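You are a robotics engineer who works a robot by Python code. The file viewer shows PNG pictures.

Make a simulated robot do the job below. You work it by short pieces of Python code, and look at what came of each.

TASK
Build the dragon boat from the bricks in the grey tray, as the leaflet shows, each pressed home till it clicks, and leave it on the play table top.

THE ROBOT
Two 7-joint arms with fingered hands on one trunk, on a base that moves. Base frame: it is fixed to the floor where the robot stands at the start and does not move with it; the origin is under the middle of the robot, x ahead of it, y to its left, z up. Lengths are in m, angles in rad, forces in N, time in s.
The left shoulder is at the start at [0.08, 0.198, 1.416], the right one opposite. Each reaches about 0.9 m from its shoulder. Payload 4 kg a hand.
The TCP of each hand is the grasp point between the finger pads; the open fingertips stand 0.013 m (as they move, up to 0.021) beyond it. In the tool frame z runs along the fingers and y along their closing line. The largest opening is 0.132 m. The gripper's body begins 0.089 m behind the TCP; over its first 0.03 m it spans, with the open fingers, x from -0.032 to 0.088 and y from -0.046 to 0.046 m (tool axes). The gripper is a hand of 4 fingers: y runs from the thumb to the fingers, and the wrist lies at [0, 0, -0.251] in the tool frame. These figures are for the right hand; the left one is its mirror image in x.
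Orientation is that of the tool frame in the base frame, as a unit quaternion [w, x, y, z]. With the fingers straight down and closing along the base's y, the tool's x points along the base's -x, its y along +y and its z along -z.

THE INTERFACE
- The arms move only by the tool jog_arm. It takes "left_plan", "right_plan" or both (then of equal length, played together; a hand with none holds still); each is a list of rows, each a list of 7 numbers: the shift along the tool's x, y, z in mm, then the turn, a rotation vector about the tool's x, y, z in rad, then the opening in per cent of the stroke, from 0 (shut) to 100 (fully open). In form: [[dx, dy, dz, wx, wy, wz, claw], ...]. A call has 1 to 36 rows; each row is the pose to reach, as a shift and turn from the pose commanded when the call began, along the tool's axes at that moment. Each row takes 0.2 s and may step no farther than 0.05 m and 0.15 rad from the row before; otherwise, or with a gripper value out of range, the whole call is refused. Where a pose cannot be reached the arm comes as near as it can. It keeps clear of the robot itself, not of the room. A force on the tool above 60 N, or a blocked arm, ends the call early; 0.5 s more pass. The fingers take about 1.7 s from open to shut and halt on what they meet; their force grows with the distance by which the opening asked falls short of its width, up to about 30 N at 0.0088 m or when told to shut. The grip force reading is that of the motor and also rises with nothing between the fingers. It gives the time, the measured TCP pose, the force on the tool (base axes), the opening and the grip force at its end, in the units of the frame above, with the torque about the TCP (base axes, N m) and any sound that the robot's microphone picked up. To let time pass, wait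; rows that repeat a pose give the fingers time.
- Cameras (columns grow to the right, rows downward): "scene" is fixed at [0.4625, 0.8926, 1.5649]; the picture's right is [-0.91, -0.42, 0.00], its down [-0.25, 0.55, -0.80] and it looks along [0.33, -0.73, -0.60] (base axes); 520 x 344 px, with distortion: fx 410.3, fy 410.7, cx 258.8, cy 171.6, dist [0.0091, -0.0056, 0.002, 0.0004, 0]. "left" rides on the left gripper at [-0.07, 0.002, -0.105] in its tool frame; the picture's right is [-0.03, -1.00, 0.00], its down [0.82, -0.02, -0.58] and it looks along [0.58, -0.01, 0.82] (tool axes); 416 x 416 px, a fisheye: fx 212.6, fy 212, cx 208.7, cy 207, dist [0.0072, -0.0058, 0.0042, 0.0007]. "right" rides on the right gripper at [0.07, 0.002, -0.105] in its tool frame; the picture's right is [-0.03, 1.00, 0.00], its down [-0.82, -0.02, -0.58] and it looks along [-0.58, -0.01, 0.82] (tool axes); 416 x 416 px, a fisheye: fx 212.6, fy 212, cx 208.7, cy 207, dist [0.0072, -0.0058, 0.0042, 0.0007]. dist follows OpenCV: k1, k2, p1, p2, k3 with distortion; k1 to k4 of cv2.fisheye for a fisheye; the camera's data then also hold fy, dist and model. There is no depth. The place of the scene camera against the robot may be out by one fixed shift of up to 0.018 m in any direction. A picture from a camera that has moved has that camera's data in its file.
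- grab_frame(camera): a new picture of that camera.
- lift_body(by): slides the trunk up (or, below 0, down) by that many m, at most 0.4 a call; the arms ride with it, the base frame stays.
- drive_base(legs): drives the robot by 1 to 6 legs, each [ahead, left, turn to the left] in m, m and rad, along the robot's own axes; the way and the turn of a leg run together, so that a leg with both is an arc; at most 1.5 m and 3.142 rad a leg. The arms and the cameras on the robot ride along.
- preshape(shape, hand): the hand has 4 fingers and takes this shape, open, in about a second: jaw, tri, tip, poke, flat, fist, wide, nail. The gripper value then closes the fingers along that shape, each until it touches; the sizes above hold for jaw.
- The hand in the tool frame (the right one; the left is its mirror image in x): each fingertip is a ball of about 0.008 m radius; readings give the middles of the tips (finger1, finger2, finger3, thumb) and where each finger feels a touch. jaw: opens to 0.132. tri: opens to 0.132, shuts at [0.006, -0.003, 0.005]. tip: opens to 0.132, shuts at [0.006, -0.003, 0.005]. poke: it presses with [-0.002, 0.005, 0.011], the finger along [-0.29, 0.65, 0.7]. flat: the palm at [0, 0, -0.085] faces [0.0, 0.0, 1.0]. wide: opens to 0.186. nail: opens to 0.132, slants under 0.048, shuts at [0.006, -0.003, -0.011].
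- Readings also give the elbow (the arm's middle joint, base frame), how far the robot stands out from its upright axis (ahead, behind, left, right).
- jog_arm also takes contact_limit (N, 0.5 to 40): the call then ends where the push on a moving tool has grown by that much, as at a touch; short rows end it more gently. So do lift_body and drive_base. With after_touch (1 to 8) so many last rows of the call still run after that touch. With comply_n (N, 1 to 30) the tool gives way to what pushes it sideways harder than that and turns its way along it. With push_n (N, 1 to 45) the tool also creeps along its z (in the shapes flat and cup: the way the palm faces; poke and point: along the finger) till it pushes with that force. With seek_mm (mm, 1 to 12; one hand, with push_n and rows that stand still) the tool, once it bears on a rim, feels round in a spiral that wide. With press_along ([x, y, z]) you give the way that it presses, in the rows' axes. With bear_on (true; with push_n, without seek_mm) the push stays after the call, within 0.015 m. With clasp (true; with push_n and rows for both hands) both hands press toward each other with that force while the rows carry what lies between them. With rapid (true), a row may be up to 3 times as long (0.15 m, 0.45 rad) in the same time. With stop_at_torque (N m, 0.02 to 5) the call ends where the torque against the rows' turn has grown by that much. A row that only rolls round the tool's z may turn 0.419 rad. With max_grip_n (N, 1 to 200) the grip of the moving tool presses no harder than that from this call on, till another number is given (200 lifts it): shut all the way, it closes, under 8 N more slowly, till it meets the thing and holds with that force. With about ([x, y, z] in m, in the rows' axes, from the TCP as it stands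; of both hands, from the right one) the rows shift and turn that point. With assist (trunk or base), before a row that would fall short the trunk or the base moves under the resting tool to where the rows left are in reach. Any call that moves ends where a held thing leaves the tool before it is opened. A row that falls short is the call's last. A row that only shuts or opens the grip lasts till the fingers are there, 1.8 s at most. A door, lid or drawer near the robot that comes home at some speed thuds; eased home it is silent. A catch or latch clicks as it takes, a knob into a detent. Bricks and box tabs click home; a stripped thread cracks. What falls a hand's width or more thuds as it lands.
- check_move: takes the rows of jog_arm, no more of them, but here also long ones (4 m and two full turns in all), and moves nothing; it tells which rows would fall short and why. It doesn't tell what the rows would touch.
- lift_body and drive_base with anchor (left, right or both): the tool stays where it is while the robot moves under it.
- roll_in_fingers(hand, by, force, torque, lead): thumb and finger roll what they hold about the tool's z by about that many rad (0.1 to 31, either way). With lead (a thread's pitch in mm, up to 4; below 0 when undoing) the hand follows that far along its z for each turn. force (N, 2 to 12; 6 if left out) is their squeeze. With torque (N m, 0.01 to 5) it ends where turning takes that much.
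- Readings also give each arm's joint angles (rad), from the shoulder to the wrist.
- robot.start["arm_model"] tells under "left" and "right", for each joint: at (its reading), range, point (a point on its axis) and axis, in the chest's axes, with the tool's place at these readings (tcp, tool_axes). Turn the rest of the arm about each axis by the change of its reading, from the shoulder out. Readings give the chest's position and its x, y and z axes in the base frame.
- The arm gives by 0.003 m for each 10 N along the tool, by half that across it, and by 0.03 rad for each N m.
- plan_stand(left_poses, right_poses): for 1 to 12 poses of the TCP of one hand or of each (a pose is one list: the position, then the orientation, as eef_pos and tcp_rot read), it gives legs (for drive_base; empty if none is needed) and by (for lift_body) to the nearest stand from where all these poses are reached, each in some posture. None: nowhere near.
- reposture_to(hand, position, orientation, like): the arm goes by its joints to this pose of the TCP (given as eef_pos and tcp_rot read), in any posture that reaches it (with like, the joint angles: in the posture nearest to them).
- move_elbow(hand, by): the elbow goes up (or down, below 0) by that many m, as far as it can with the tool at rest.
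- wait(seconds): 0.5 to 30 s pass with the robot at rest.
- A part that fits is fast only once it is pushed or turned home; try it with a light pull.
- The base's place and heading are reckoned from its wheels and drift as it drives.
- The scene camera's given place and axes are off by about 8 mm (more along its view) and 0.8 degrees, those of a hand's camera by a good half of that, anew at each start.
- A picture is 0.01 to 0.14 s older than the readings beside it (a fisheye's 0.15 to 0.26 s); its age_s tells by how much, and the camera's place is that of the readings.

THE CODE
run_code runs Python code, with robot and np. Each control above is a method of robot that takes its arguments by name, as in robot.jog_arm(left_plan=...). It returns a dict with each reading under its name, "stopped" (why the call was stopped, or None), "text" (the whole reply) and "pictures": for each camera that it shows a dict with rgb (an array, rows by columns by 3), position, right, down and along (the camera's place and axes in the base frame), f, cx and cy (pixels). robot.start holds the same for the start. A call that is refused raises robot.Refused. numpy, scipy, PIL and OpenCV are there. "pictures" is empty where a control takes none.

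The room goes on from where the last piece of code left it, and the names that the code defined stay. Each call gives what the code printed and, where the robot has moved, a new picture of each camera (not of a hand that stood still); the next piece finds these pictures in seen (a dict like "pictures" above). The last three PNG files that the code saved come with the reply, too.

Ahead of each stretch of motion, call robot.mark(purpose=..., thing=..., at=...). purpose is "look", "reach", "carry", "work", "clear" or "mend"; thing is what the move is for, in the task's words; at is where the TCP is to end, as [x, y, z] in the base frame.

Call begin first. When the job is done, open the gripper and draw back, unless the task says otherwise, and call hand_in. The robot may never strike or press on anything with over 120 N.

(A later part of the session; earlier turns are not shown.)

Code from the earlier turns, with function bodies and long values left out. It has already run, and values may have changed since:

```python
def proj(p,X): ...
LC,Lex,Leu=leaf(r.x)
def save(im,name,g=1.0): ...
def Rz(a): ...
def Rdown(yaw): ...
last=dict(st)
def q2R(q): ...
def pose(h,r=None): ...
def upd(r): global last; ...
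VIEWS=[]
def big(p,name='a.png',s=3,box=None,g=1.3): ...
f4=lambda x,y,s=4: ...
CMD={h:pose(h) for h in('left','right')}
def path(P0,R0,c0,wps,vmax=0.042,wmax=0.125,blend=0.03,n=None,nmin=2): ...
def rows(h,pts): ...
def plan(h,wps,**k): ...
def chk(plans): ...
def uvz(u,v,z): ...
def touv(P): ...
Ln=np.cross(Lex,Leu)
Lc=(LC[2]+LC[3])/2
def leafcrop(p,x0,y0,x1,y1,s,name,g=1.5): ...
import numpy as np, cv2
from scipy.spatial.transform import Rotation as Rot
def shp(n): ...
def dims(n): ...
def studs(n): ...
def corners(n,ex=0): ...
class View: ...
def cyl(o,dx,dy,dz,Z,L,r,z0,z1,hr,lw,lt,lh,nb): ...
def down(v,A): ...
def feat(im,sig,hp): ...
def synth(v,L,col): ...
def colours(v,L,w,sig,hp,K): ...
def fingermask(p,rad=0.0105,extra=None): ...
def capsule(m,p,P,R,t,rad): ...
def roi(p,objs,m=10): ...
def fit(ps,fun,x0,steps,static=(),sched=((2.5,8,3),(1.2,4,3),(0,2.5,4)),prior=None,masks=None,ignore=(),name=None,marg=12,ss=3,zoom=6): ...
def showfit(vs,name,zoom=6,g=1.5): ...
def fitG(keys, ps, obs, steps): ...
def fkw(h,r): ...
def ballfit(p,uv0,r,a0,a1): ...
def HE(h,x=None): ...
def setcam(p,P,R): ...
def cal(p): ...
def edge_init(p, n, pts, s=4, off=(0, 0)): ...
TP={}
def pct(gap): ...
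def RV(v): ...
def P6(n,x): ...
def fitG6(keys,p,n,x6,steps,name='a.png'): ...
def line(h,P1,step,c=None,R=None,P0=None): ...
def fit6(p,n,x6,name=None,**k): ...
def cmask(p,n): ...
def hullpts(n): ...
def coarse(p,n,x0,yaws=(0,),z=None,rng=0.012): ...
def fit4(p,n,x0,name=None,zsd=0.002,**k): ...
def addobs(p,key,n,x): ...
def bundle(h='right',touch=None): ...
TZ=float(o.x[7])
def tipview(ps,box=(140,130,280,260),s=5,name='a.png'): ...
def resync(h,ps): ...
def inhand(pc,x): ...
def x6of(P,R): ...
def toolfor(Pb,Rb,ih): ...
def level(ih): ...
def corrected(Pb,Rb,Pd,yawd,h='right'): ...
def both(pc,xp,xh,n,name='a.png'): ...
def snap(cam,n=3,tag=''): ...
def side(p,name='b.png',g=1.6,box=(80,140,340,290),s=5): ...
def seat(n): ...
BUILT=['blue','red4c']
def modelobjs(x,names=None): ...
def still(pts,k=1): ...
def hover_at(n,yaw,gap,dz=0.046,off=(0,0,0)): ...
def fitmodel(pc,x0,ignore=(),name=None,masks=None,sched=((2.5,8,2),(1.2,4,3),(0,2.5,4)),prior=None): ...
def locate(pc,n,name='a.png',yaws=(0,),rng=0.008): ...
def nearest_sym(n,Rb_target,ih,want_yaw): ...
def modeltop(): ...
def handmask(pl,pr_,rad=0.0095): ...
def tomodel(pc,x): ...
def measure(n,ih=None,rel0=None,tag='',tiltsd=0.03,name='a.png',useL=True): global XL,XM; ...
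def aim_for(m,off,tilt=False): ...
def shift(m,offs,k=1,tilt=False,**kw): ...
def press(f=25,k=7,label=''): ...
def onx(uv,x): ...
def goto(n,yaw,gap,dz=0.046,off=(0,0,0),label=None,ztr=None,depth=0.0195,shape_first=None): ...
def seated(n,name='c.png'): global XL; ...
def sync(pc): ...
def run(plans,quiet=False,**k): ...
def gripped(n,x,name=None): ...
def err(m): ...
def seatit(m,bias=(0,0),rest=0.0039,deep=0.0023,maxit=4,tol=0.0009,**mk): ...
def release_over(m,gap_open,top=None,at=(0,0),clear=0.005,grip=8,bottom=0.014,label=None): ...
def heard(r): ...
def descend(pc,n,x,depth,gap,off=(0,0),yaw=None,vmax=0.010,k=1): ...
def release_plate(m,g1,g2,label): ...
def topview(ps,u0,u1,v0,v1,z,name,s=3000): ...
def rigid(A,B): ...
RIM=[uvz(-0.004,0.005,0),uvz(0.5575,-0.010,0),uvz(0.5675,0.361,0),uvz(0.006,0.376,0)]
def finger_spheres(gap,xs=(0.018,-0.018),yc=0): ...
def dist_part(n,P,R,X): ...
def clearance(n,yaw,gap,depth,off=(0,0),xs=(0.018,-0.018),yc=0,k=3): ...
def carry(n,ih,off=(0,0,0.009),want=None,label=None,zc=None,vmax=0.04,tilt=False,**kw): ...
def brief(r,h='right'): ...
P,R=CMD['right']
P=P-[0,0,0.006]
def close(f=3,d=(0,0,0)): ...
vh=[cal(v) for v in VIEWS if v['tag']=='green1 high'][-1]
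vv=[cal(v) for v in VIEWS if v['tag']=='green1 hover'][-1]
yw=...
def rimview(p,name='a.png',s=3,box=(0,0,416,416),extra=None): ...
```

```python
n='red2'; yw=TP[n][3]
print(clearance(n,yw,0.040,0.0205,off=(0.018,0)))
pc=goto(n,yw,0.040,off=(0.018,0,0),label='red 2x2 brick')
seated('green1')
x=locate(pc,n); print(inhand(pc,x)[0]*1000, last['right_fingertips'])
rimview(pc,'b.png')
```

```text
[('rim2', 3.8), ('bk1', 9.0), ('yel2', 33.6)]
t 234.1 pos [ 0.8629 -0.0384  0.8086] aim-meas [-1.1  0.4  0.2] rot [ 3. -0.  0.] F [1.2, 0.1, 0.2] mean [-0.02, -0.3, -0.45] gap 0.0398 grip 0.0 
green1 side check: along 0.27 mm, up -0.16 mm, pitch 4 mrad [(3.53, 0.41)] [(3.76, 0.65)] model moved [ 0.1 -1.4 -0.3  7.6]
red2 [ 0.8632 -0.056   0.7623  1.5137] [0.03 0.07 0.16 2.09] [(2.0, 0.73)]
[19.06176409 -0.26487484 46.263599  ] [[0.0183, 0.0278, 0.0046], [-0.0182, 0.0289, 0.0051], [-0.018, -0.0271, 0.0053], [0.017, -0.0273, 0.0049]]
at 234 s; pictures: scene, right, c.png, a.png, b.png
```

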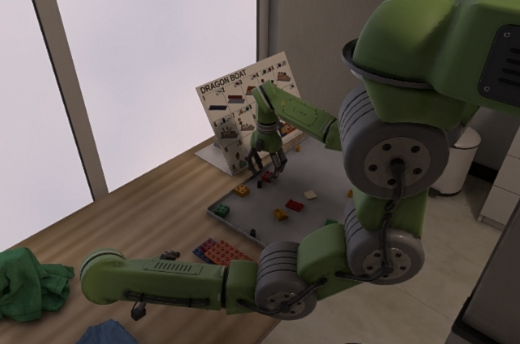

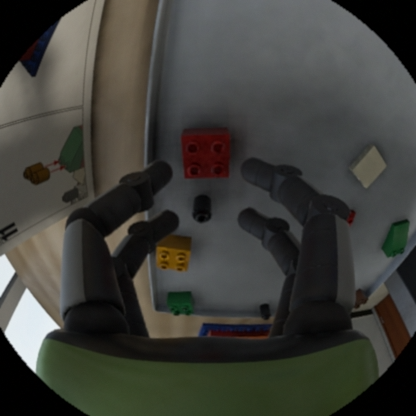

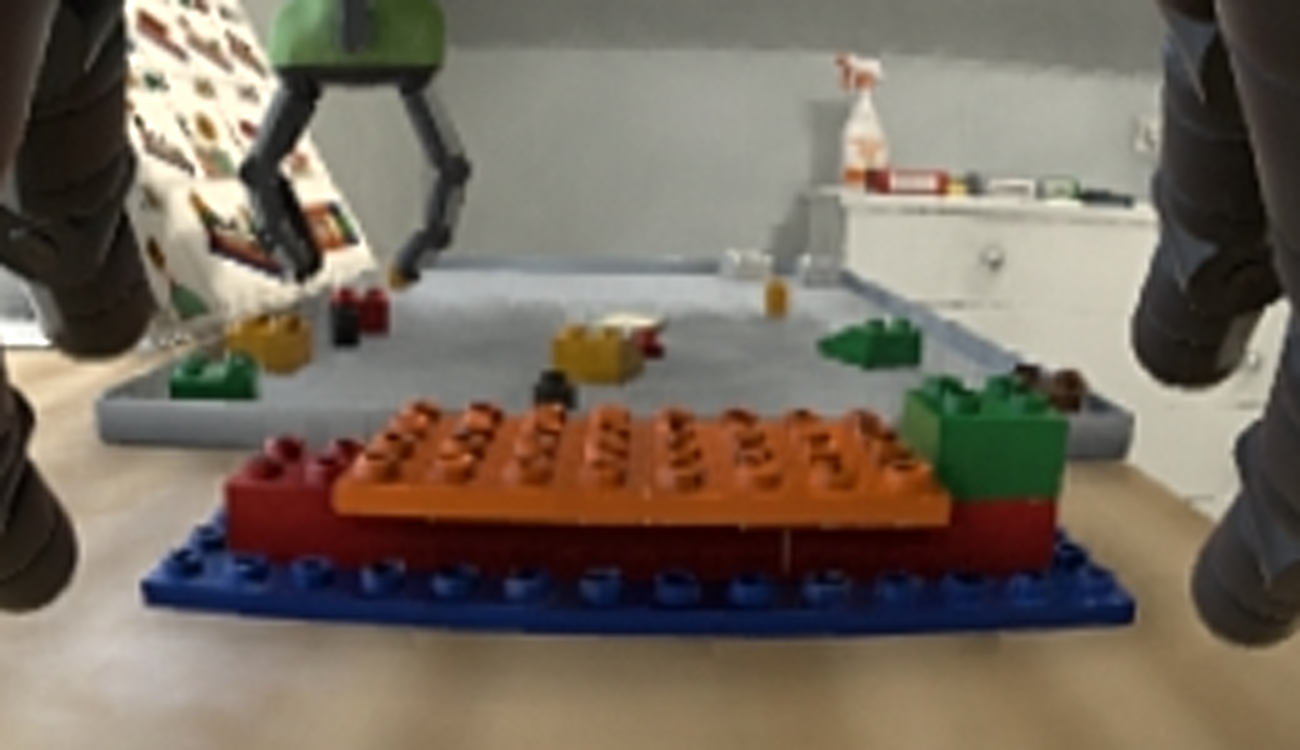

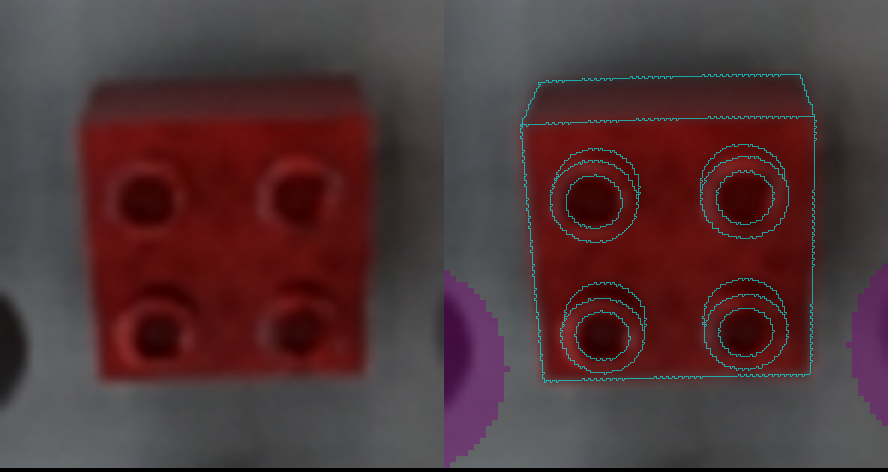

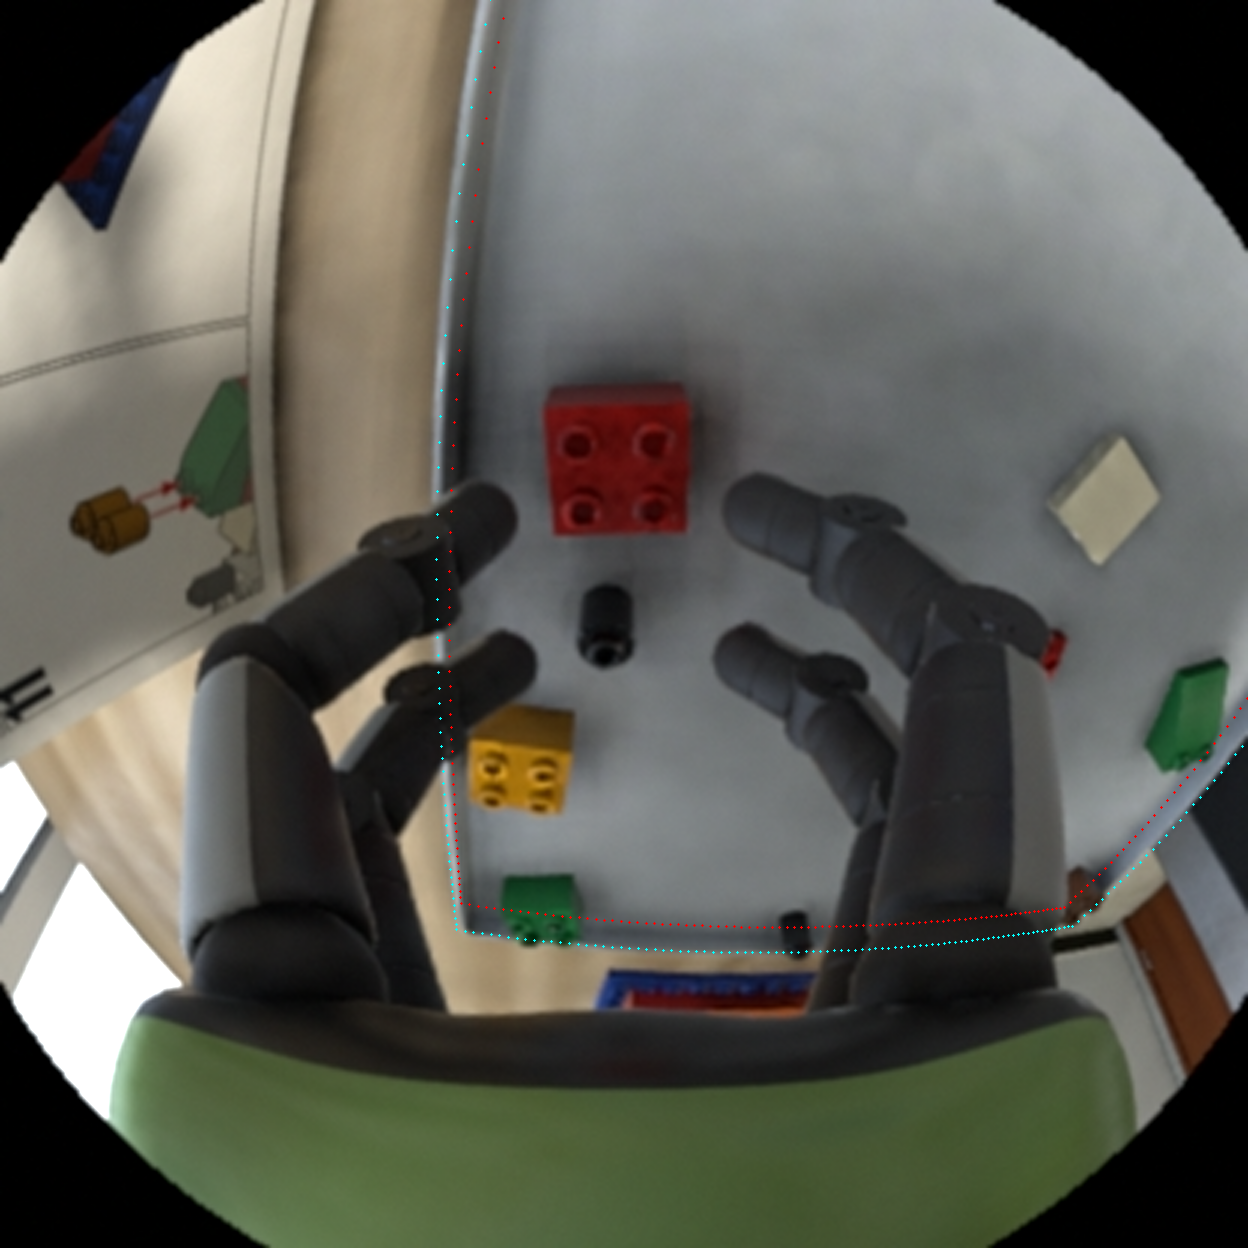

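```python
TP[n]=x.copy()
for nn,nm_ in [('bk1','a.png'),('yel2','b.png'),('green2','c.png'),('bk2',None)]:
    xx=locate(pc,nn,name=nm_); print('   was',np.round(TP[nn],4), inhand(pc,xx)[0].round(4)); TP[nn]=xx
for g_ in(0.040,0.025): print(clearance(n,x[3],g_,0.021,off=(0.018,-0.0018)))
```

```text
bk1 [ 0.8712 -0.0045  0.7586  0.    ] [0.05 0.2  0.27 0.1 ] [(2.19, 0.88)]
   was [ 0.8704 -0.0061  0.7628  0.    ] [-0.0328 -0.0054  0.0499]
yel2 [ 0.9048  0.0445  0.7624 -0.2582] [0.07 0.19 0.18 3.52] [(3.32, 0.82)]
   was [ 0.9037  0.0389  0.7628 -0.272 ] [-0.0836 -0.0362  0.046 ]
green2 [0.915  0.1467 0.7636 0.0516] [0.13 0.31 0.2  8.43] [(3.95, 0.7)]
   was [ 0.9155  0.1446  0.7628 -0.002 ] [-0.1862 -0.0407  0.0446]
bk2 [ 0.7964  0.1916  0.762  -0.    ] [0.17 0.46 0.23 0.1 ] [(4.04, 0.77)]
   was [0.7967 0.1876 0.7628 0.    ] [-0.2243  0.0803  0.046 ]
[('rim2', 3.7), ('bk1', 9.8), ('yel2', 39.3)]
[('bk1', 4.3), ('rim2', 6.9), ('yel2', 40.3)]
at 234 s; pictures: a.png, b.png, c.png
```

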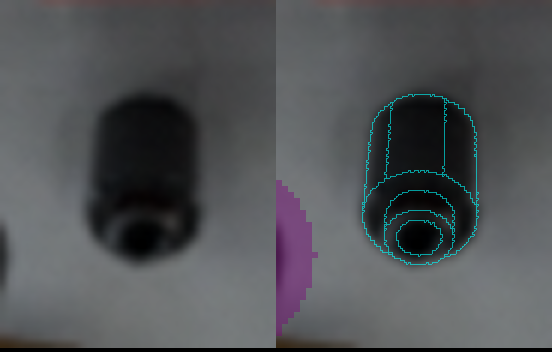

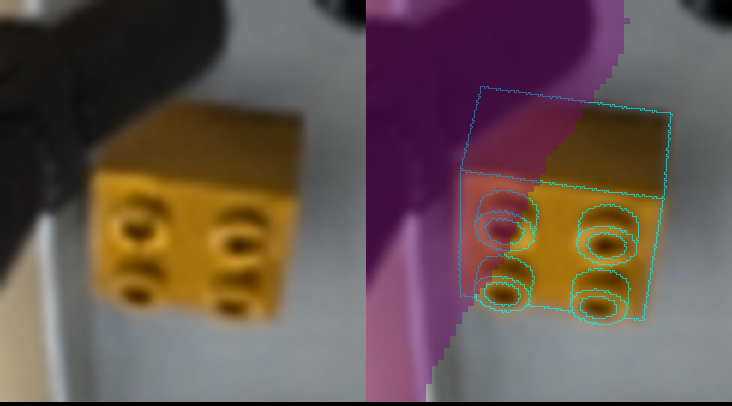

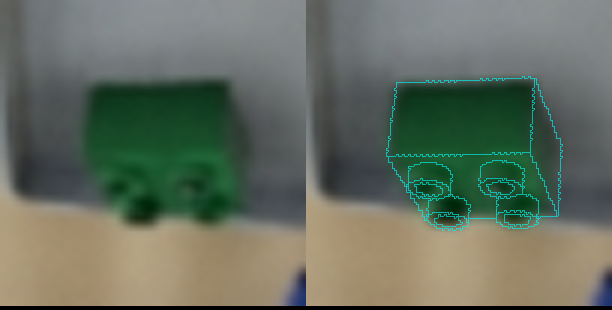

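```python
def pinch(w=0.0315,f=3,d=(0,0,0)):
    P,R=CMD['right']; P=P+R@np.array(d); r=run({'right':[(P,R,pct(w-0.0095))]*2},max_grip_n=f); print('   tips',r['right_fingertips']); return r
r=descend(pc,n,x,0.0205,0.040,off=(0.0165,-0.0016),k=2)
pc2=cal(snap('right',3,'red2 down')); x2=fit4(pc2,n,x,'a.png'); print(inhand(pc2,x2)[0]*1000, r['right_fingertips'])
```

```text
t 235.6 pos [ 0.8628 -0.0415  0.7827] aim-meas [-1.8  1.3  0.5] rot [ 1. -1. -1.] F [0.0, -0.6, -0.4] mean [0.06, -0.08, -0.22] gap 0.0398 grip 0.1 
red2 [ 0.8634 -0.0557  0.7621  1.518 ] [0.02 0.07 0.13 1.57] [(1.81, 0.74)]
[15.51100729 -1.25640117 20.93691368] [[0.0183, 0.0278, 0.0046], [-0.0182, 0.0289, 0.0051], [-0.018, -0.0271, 0.0053], [0.017, -0.0273, 0.0049]]
at 236 s; pictures: scene, right, a.png
```

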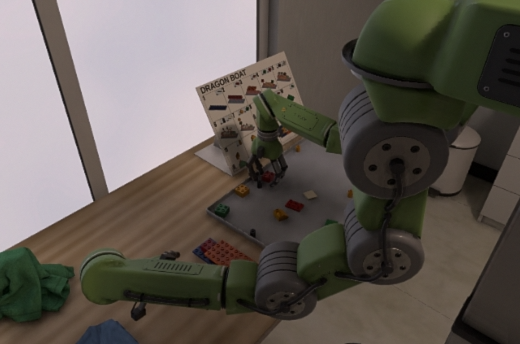

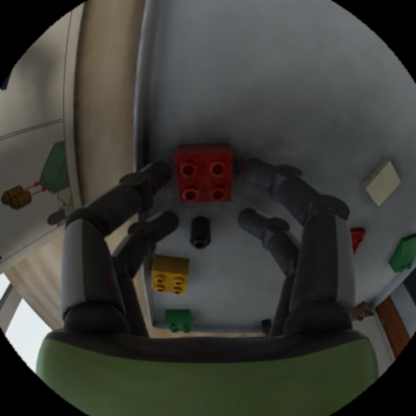

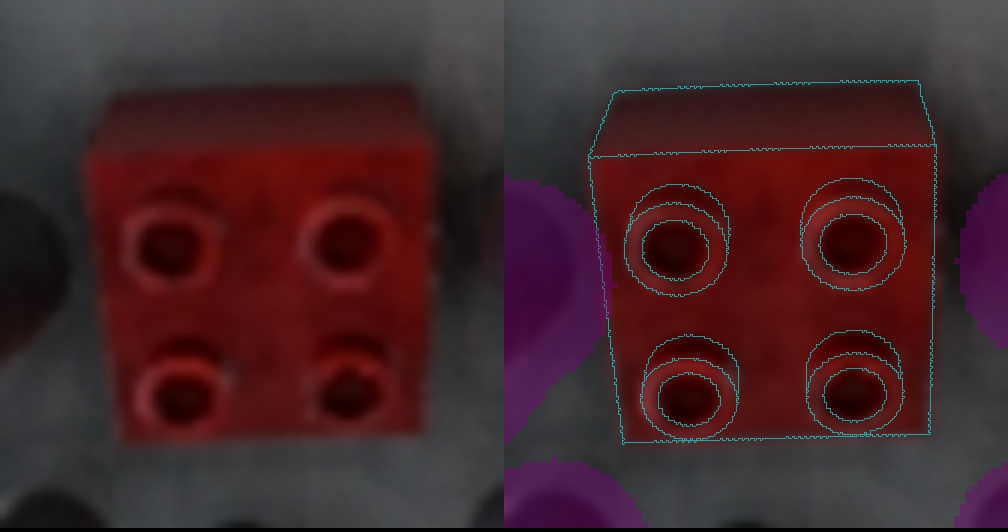

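```python
r=pinch(d=(-0.0008,0,0.0006))
ih=gripped(n,x2,'a.png'); print(Rot.from_matrix(ih[1]).as_euler('xyz'))
```

```text
t 236.6 pos [ 0.8618 -0.0392  0.7845] aim-meas [-0.7 -0.2 -1.9] rot [ 3. -0. -1.] F [-0.2, -1.1, -0.1] mean None gap 0.0261 grip 3.2 
   | right_touch: [[0.0182, 0.015, 0.0053], -, -, [0.0183, -0.016, 0.0054]]
   tips [[0.0178, 0.0219, 0.0051], [-0.0185, 0.0179, 0.0052], [-0.0179, -0.0204, 0.0034], [0.0177, -0.0216, 0.0052]]
red2 [ 0.8613 -0.055   0.763   1.5177  0.0062  0.0076] [0.08 0.08 0.12 1.68 2.22 3.29] [(1.7, 0.7)]
   in hand [16.3  0.9 21.2]
[-3.13400761  0.00728682  3.13849733]
at 237 s; pictures: scene, right, a.png
```

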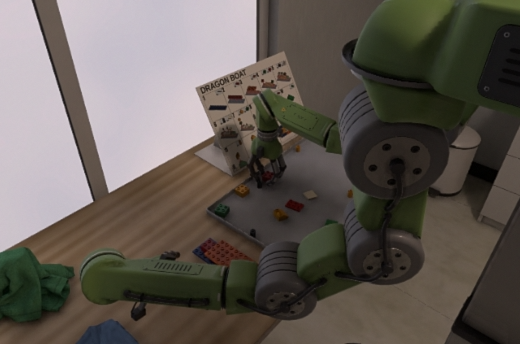

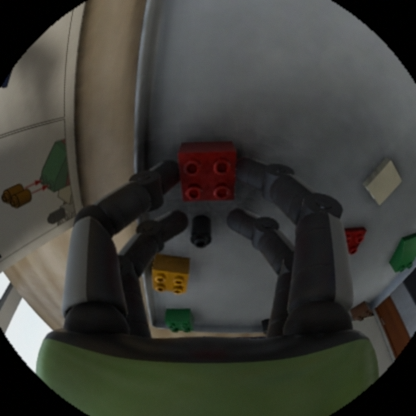

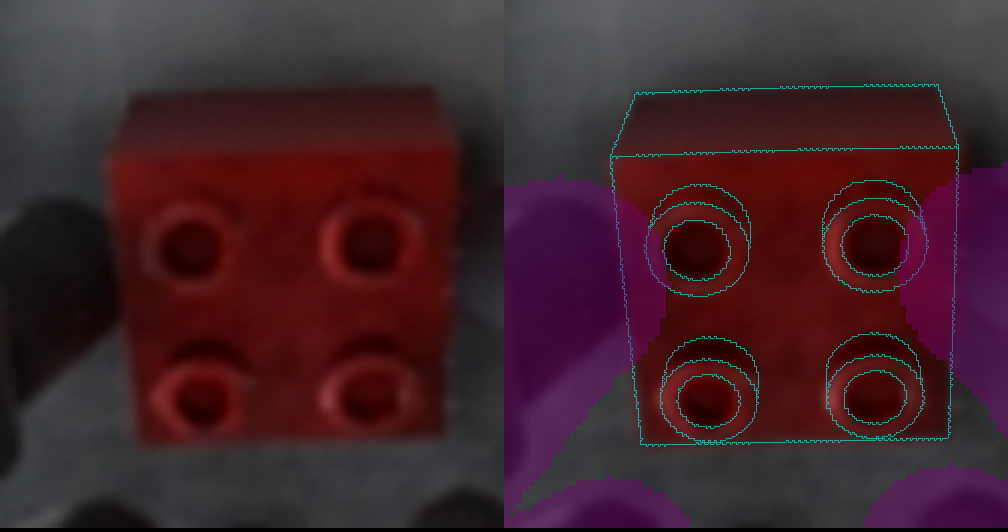

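```python
r,ih=carry(n,ih,off=(-0.004,0,0.011),label='red 2x2 brick')
m=measure(n,ih,tiltsd=0.06)
side(m['pl'])
```

```text
t 241.4 pos [0.8939 0.284  0.8178] aim-meas [-2.5 -3.5 -0.2] rot [-0. -2. -3.] F [0.1, -0.2, -0.6] mean [0.05, 0.32, -0.32] gap 0.0244 grip 3.2 
   | right_touch: [[0.018, 0.016, 0.0059], -, -, [0.0185, -0.0153, 0.0051]]
model R [ 7.9720e-01  3.0660e-01  7.5780e-01  2.8904e+00 -1.0000e-03  1.3100e-02] [(2.49, 0.71)] L-R mm [-1.5 -1.4  0.1  1.7] [(3.6, 0.61)]
red2 off seat mm: right only [-2.62 -2.72 14.34] [ -4. -17.  12.]  both [-2.66 -2.74 14.31] yaw,tilt mrad [ -3. -18.  12.] sd [0.07 0.07 0.08 1.87 3.34 2.49] [(2.58, 0.7), (5.06, 0.63)]
   in hand [16.4  0.7 20.9]
at 241 s; pictures: scene, right, a.png, b.png
```

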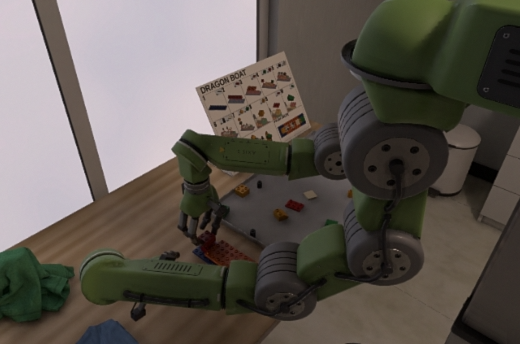

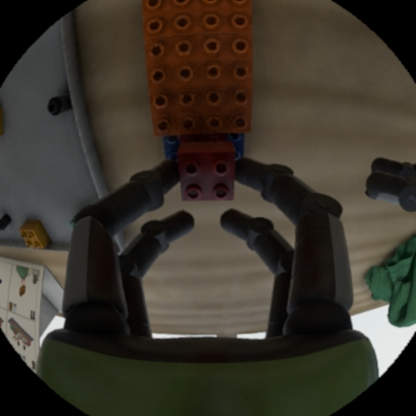

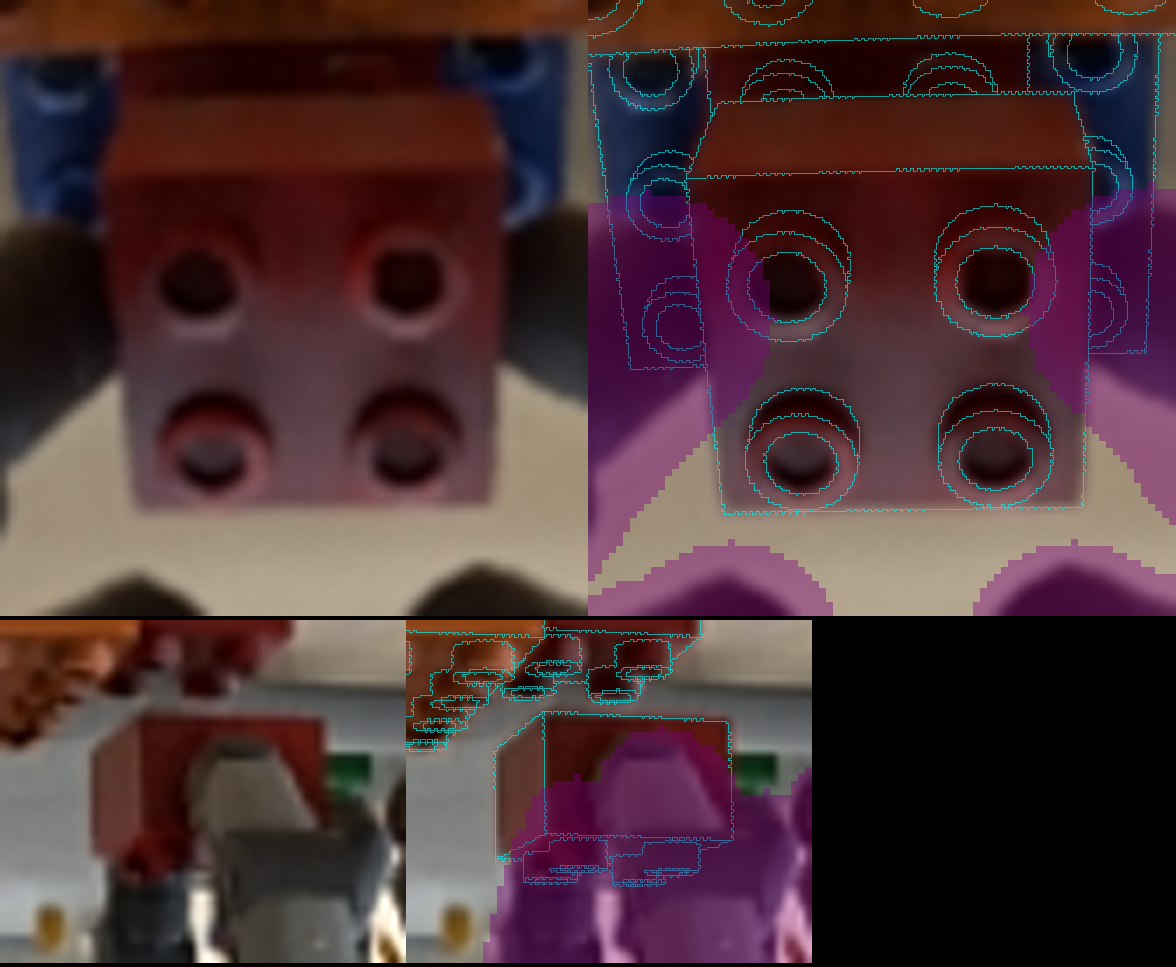

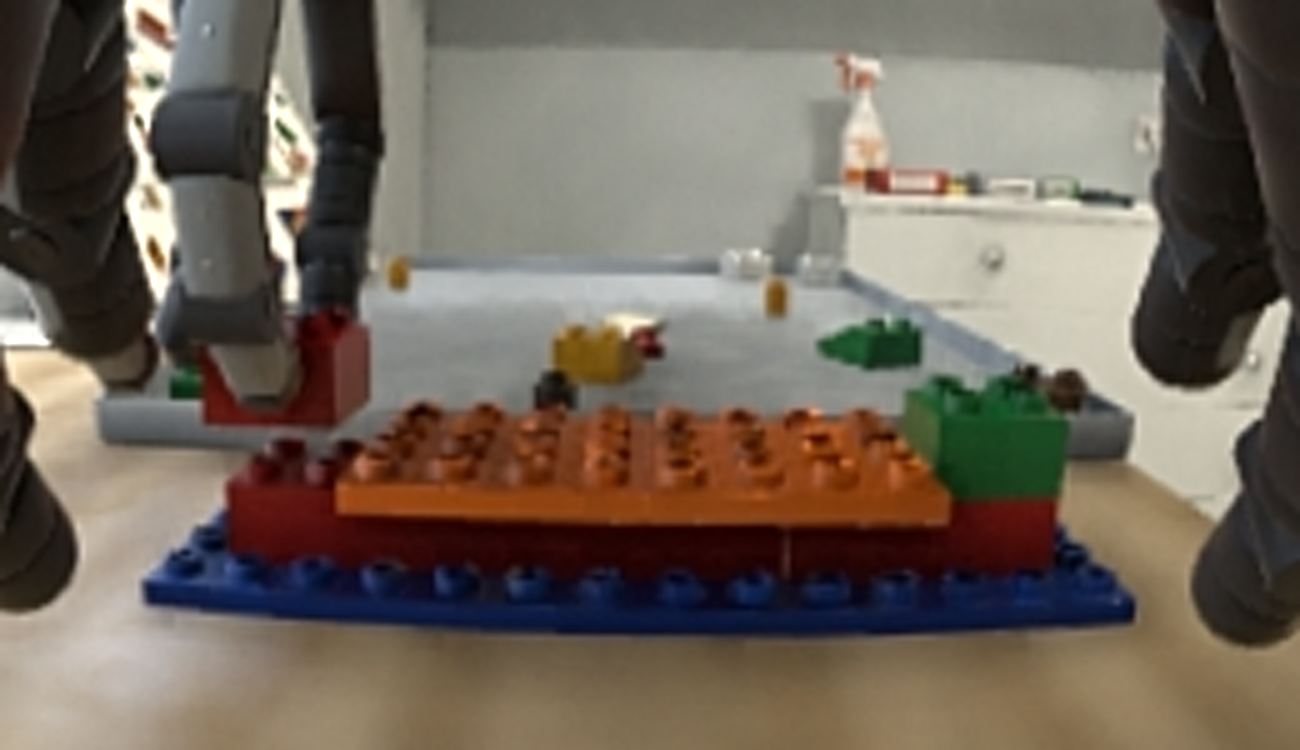

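```python
m,ok=seatit(m,bias=(-0.0002,0),maxit=3,tiltsd=0.06)
print(ok,err(m))
side(m['pl'])
```

```text
t 242.5 pos [0.8906 0.2809 0.8098] aim-meas [-1.6 -1.9 -1.2] rot [-0. -2. -0.] F [0.8, -0.5, 3.1] mean [0.43, -0.59, 2.03] gap 0.0244 grip 3.0 
   | right_touch: [[0.0181, 0.0159, 0.0048], -, -, [0.0174, -0.0148, 0.0059]]
model R [ 7.9600e-01  3.0610e-01  7.5980e-01  2.8908e+00 -2.2000e-03 -2.0000e-03] [(2.28, 0.74)] L-R mm [-0.6 -1.4 -1.8  1.6] [(3.43, 0.6)]
red2 off seat mm: right only [-0.48 -0.17  4.67] [ -1. -14. -20.]  both [-1.06 -0.16  4.  ] yaw,tilt mrad [ -2. -14. -11.] sd [0.08 0.08 0.1  2.   3.76 2.68] [(2.54, 0.68), (4.46, 0.7)]
   in hand [16.3  0.7 20.4]
t 243.6 pos [0.8888 0.2795 0.8082] aim-meas [-0.5 -0.5 -1.3] rot [-0. -2.  2.] F [0.1, 1.5, 3.1] mean [0.59, 1.26, 3.46] gap 0.0244 grip 2.6 
   | right_touch: [[0.0186, 0.0171, 0.0053], -, -, [0.0181, -0.0143, 0.0058]]
model R [ 7.961e-01  3.050e-01  7.599e-01  2.888e+00 -4.100e-03  1.800e-03] [(2.45, 0.74)] L-R mm [-0.8 -1.  -1.9  0.4] [(3.46, 0.62)]
red2 off seat mm: right only [0.57 0.17 3.95] [ -3. -17.  10.]  both [0.02 0.19 3.3 ] yaw,tilt mrad [ -3. -16.  19.] sd [0.1  0.09 0.11 2.25 4.29 3.32] [(2.89, 0.64), (4.63, 0.68)]
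   in hand [16.   1.1 20. ]
=> on its studs
True (array([2.36142010e-05, 1.85827339e-04, 3.30483724e-03]), np.float64(5.292907968699618e-05))
at 244 s; pictures: scene, right, b.png
```

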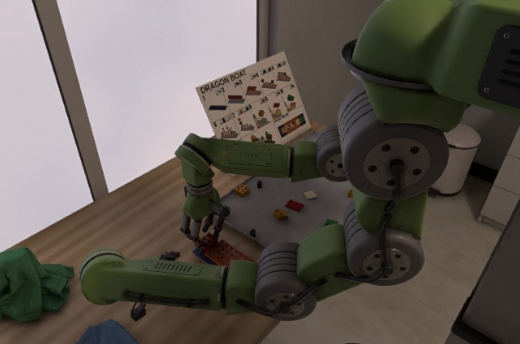

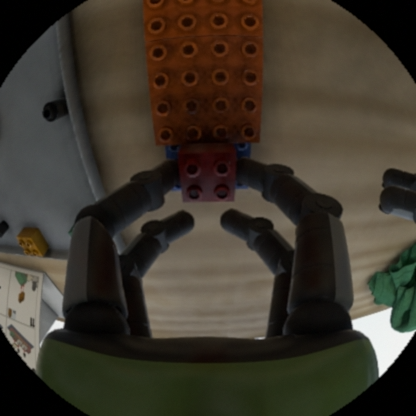

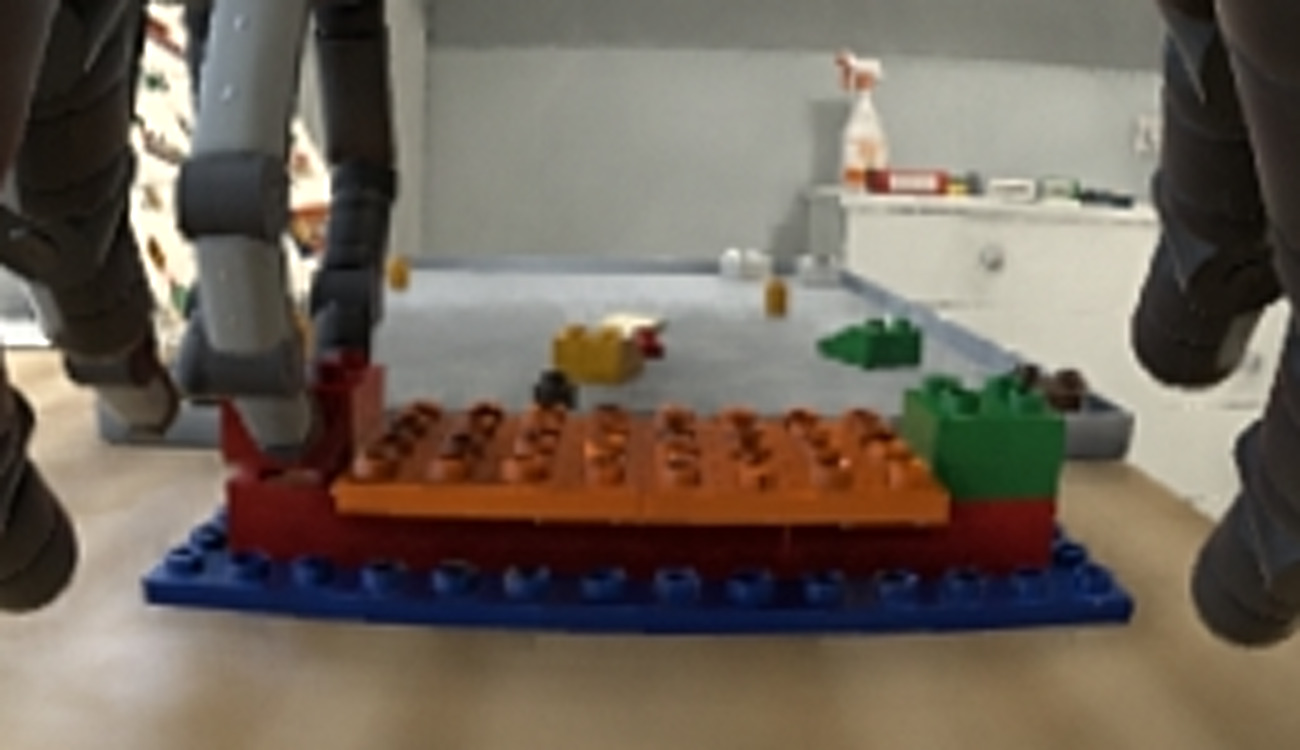

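```python
def finish(m,at,f=22,k=6,gap=0.044,label=None,top=None,tol=0.0011,clear=0.006):
    n=m['n']
    r=release_over(m,gap,top=top,at=at,bottom=0.0152,clear=clear,label=label)
    m2=measure(n,rel0=m['rel'],tiltsd=0.06)
    e,ey=err(m2)
    if max(abs(e[0]),abs(e[1]),ey)<tol and e[2]<0.0045 and np.abs(m2['rel'][4:]).max()<0.08:
        r=press(f,k,label); print(r['right_fingertips'])
        side(cal(snap('left',3,n+' pressed'))); return m2,('click' in r['text'])
    side(m2['pl']); print('NOT PRESSED'); return m2,False
m2,done=finish(m,(0.018,0),label='red 2x2 brick'); print(done)
```

```text
t 246.9 pos [0.8917 0.2812 0.8339] aim-meas [-1.2 -1.6 -0.8] rot [ 2. -0.  2.] F [0.1, -0.9, 0.8] mean None gap 0.0117 grip 0.0 
model R [ 0.7961  0.3052  0.7589  2.8844 -0.0043  0.0044] [(2.27, 0.77)] L-R mm [-1.3 -1.3 -0.9 -0.2] [(3.63, 0.62)]
red2 off seat mm: right only [0.94 0.17 4.77] [-10. -12.   8.]  both [-0.16  0.17  3.15] yaw,tilt mrad [ -4. -12.  27.] sd [0.09 0.12 0.08 3.96 5.16 4.22] [(2.13, 0.63), (4.19, 0.47)]
   in hand [18.4 -0.4 46.3]
t 248.5 pos [0.8924 0.2808 0.8236] aim-meas [-1.9 -1.2  9.5] rot [-1.  4.  2.] F [-2.4, -2.6, 21.7] mean [0.15, -0.55, 10.31] gap 0.0002 grip 7.6 
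   | right_touch: [-, -, -, [0.0162, -0.0042, 0.0105]]
[[0.0178, 0.0053, 0.005], [-0.0182, 0.0063, 0.005], [-0.0181, -0.0053, 0.0053], [0.0178, -0.0058, 0.0054]]
False
at 248 s; pictures: scene, right, a.png, b.png
```

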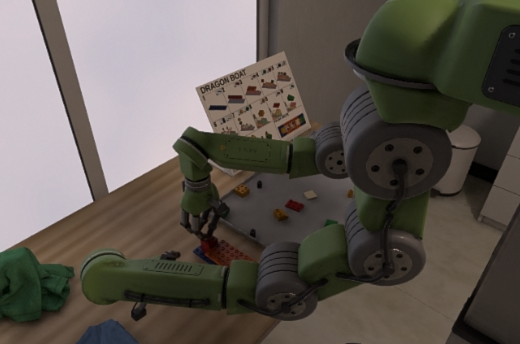

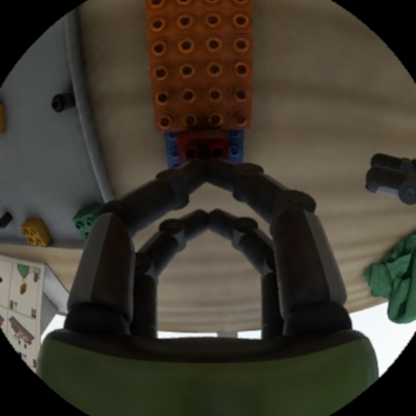

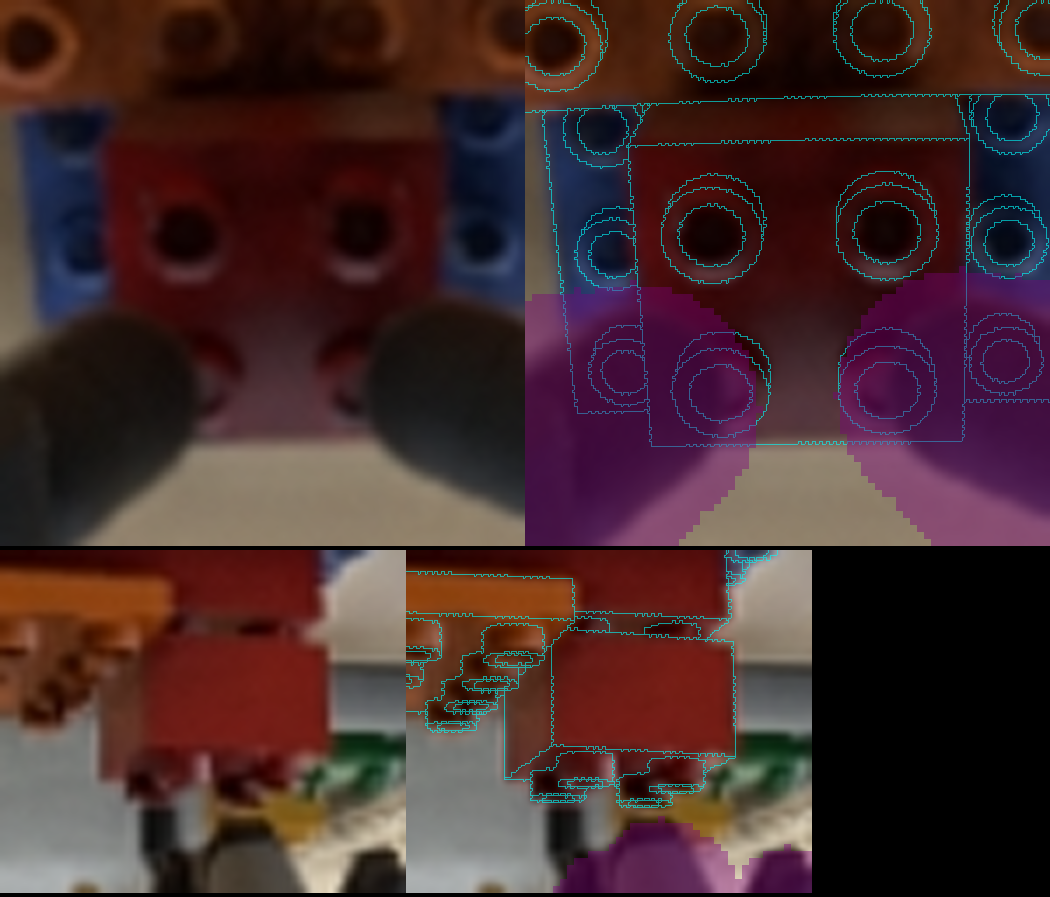

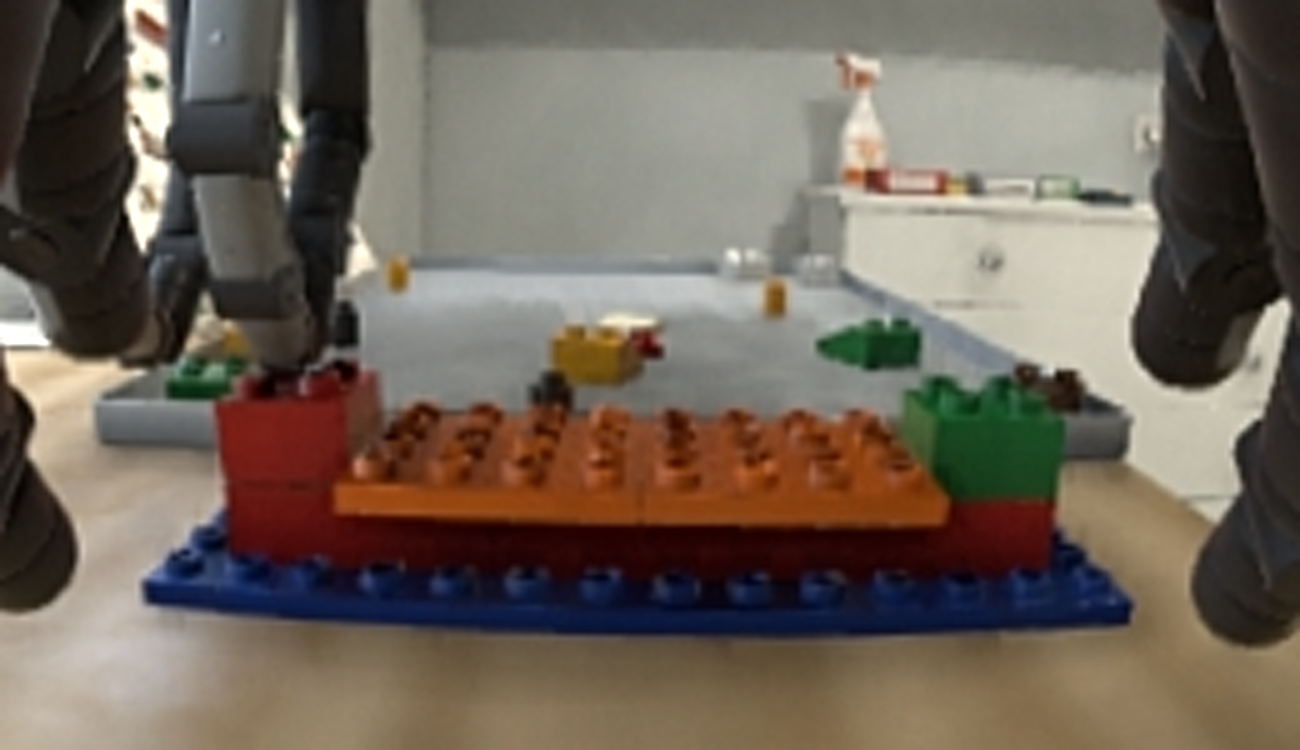

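```python
r=press(28,5,'red 2x2 brick'); print(r['right_fingertips'])
side(cal(snap('left',3,n+' pressed')))
```

```text
t 249.6 pos [0.8923 0.2803 0.8218] aim-meas [-1.8 -0.7 -8.8] rot [-4. -3.  2.] F [-4.8, -3.6, 27.8] mean [-4.2, -2.88, 26.43] gap 0.0002 grip 8.4 
   | heard: click
[[0.0178, 0.0053, 0.005], [-0.0182, 0.0063, 0.005], [-0.0181, -0.0053, 0.0053], [0.0178, -0.0058, 0.0054]]
at 250 s; pictures: scene, b.png
```

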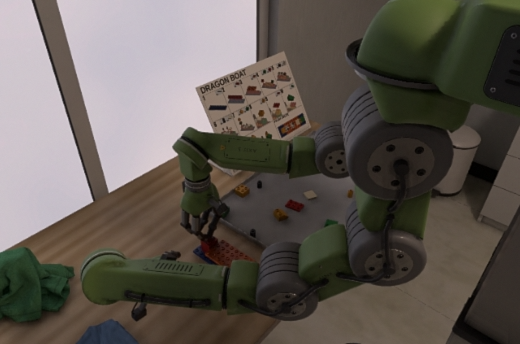

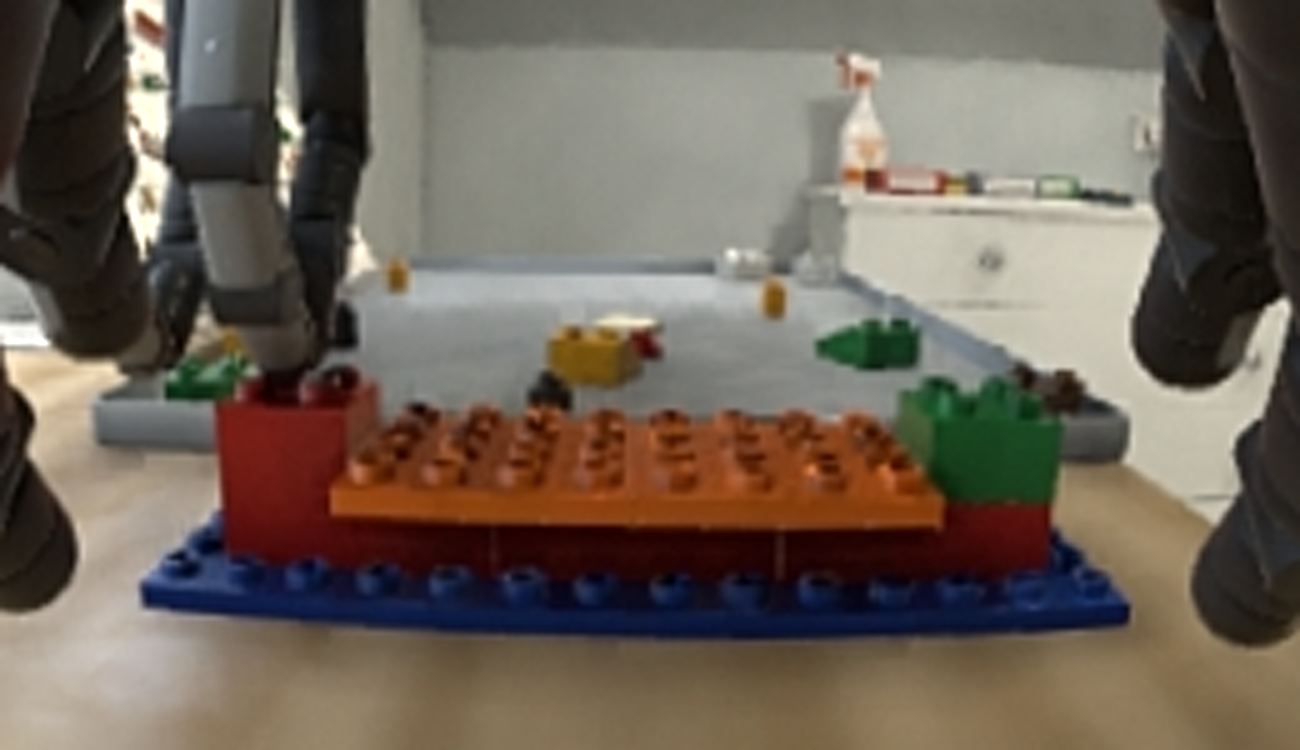

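```python
BUILT.append('red2')
for nn in ['white1','white2','brown']:
    print(nn,np.round(TP[nn],4))
    for k in range(-2,2):
        yw=(TP[nn][3]+np.pi/4)%(np.pi/2)-np.pi/4+k*np.pi/2
        print('  ',round(yw,2),[(o,clearance(nn,yw,0.042,0.020,off=(o,0),k=2)) for o in (0,0.018,-0.018)])
```

```text
white1 [ 0.5544 -0.2869  0.7628  0.2046]
   -2.94 [(0, [('rim3', -7.7), ('white2', 0.5)]), (0.018, [('white2', -8.6), ('rim3', -5.2)]), (-0.018, [('rim3', -5.2), ('white2', 14.1)])]
   -1.37 [(0, [('rim3', -7.4), ('white2', -2.2)]), (0.018, [('rim3', 1.6), ('white2', 15.7)]), (-0.018, [('white2', -8.6), ('rim3', 7.4)])]
   0.2 [(0, [('rim3', -7.7), ('white2', 0.5)]), (0.018, [('rim3', -5.2), ('white2', 14.1)]), (-0.018, [('white2', -8.6), ('rim3', -5.2)])]
   1.78 [(0, [('rim3', -7.4), ('white2', -2.2)]), (0.018, [('white2', -8.6), ('rim3', 7.4)]), (-0.018, [('rim3', 1.6), ('white2', 15.7)])]
white2 [ 0.5048 -0.2511  0.7628 -0.2246]
   -3.37 [(0, [('rim0', 1.9), ('rim3', 6.8)]), (0.018, [('rim0', -5.3), ('rim3', 6.7)]), (-0.018, [('white1', -3.7), ('rim3', 7.0)])]
   -1.8 [(0, [('rim0', -8.6), ('white1', -6.2)]), (0.018, [('rim0', -8.5), ('white1', -2.9)]), (-0.018, [('rim0', -8.6), ('white1', 5.0)])]
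   -0.22 [(0, [('rim0', 1.9), ('rim3', 6.8)]), (0.018, [('white1', -3.7), ('rim3', 7.0)]), (-0.018, [('rim0', -5.3), ('rim3', 6.7)])]
   1.35 [(0, [('rim0', -8.6), ('white1', -6.2)]), (0.018, [('rim0', -8.6), ('white1', 5.0)]), (-0.018, [('rim0', -8.5), ('white1', -2.9)])]
brown [0.6155 0.214  0.7628 0.867 ]
   -3.85 [(0, [('rim1', -8.6), ('rim0', -6.2)]), (0.018, [('rim0', -4.5), ('rim1', -4.2)]), (-0.018, [('rim1', -4.2), ('rim0', 1.2)])]
   -2.27 [(0, [('rim1', -5.7), ('rim0', -4.4)]), (0.018, [('rim0', -8.6), ('rim1', 8.9)]), (-0.018, [('rim0', -8.6), ('rim1', 1.6)])]
   -0.7 [(0, [('rim1', -8.6), ('rim0', -6.2)]), (0.018, [('rim1', -4.2), ('rim0', 1.2)]), (-0.018, [('rim0', -4.5), ('rim1', -4.2)])]
   0.87 [(0, [('rim1', -5.7), ('rim0', -4.4)]), (0.018, [('rim0', -8.6), ('rim1', 1.6)]), (-0.018, [('rim0', -8.6), ('rim1', 8.9)])]
at 250 s; pictures: none, as the robot has not moved
```

```python
TP['white1'],TP['white2']=TP['white2'].copy(),TP['white1'].copy()
n='white1'
pc=goto(n,TP[n][3],0.041,label='white 2x2 brick')
seated('red2')
x=locate(pc,n,rng=0.012); print(inhand(pc,x)[0]*1000, last['right_fingertips'])
rimview(pc,'b.png')
```

```text
t 254.5 pos [ 0.5046 -0.2515  0.8105] aim-meas [ 0.2  0.4 -1.7] rot [ 2. -0. -6.] F [0.4, 0.3, -0.7] mean [0.19, -0.38, 0.12] gap 0.0389 grip 0.0 
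red2 side check: along 0.67 mm, up -0.23 mm, pitch -53 mrad [(3.86, 0.6)] [(3.62, 0.6)] model moved [-0.5  1.   0.7 -0.7]
white1 [ 0.5102 -0.2504  0.7622 -0.2139] [0.21 0.08 0.41 5.62] [(7.03, 0.29)]
[-4.30688933  2.2651035  48.81504138] [[0.018, 0.0292, 0.0058], [-0.018, 0.0292, 0.0064], [-0.0173, -0.0288, 0.0058], [0.0175, -0.0287, 0.007]]
at 255 s; pictures: scene, right, c.png, a.png, b.png
```

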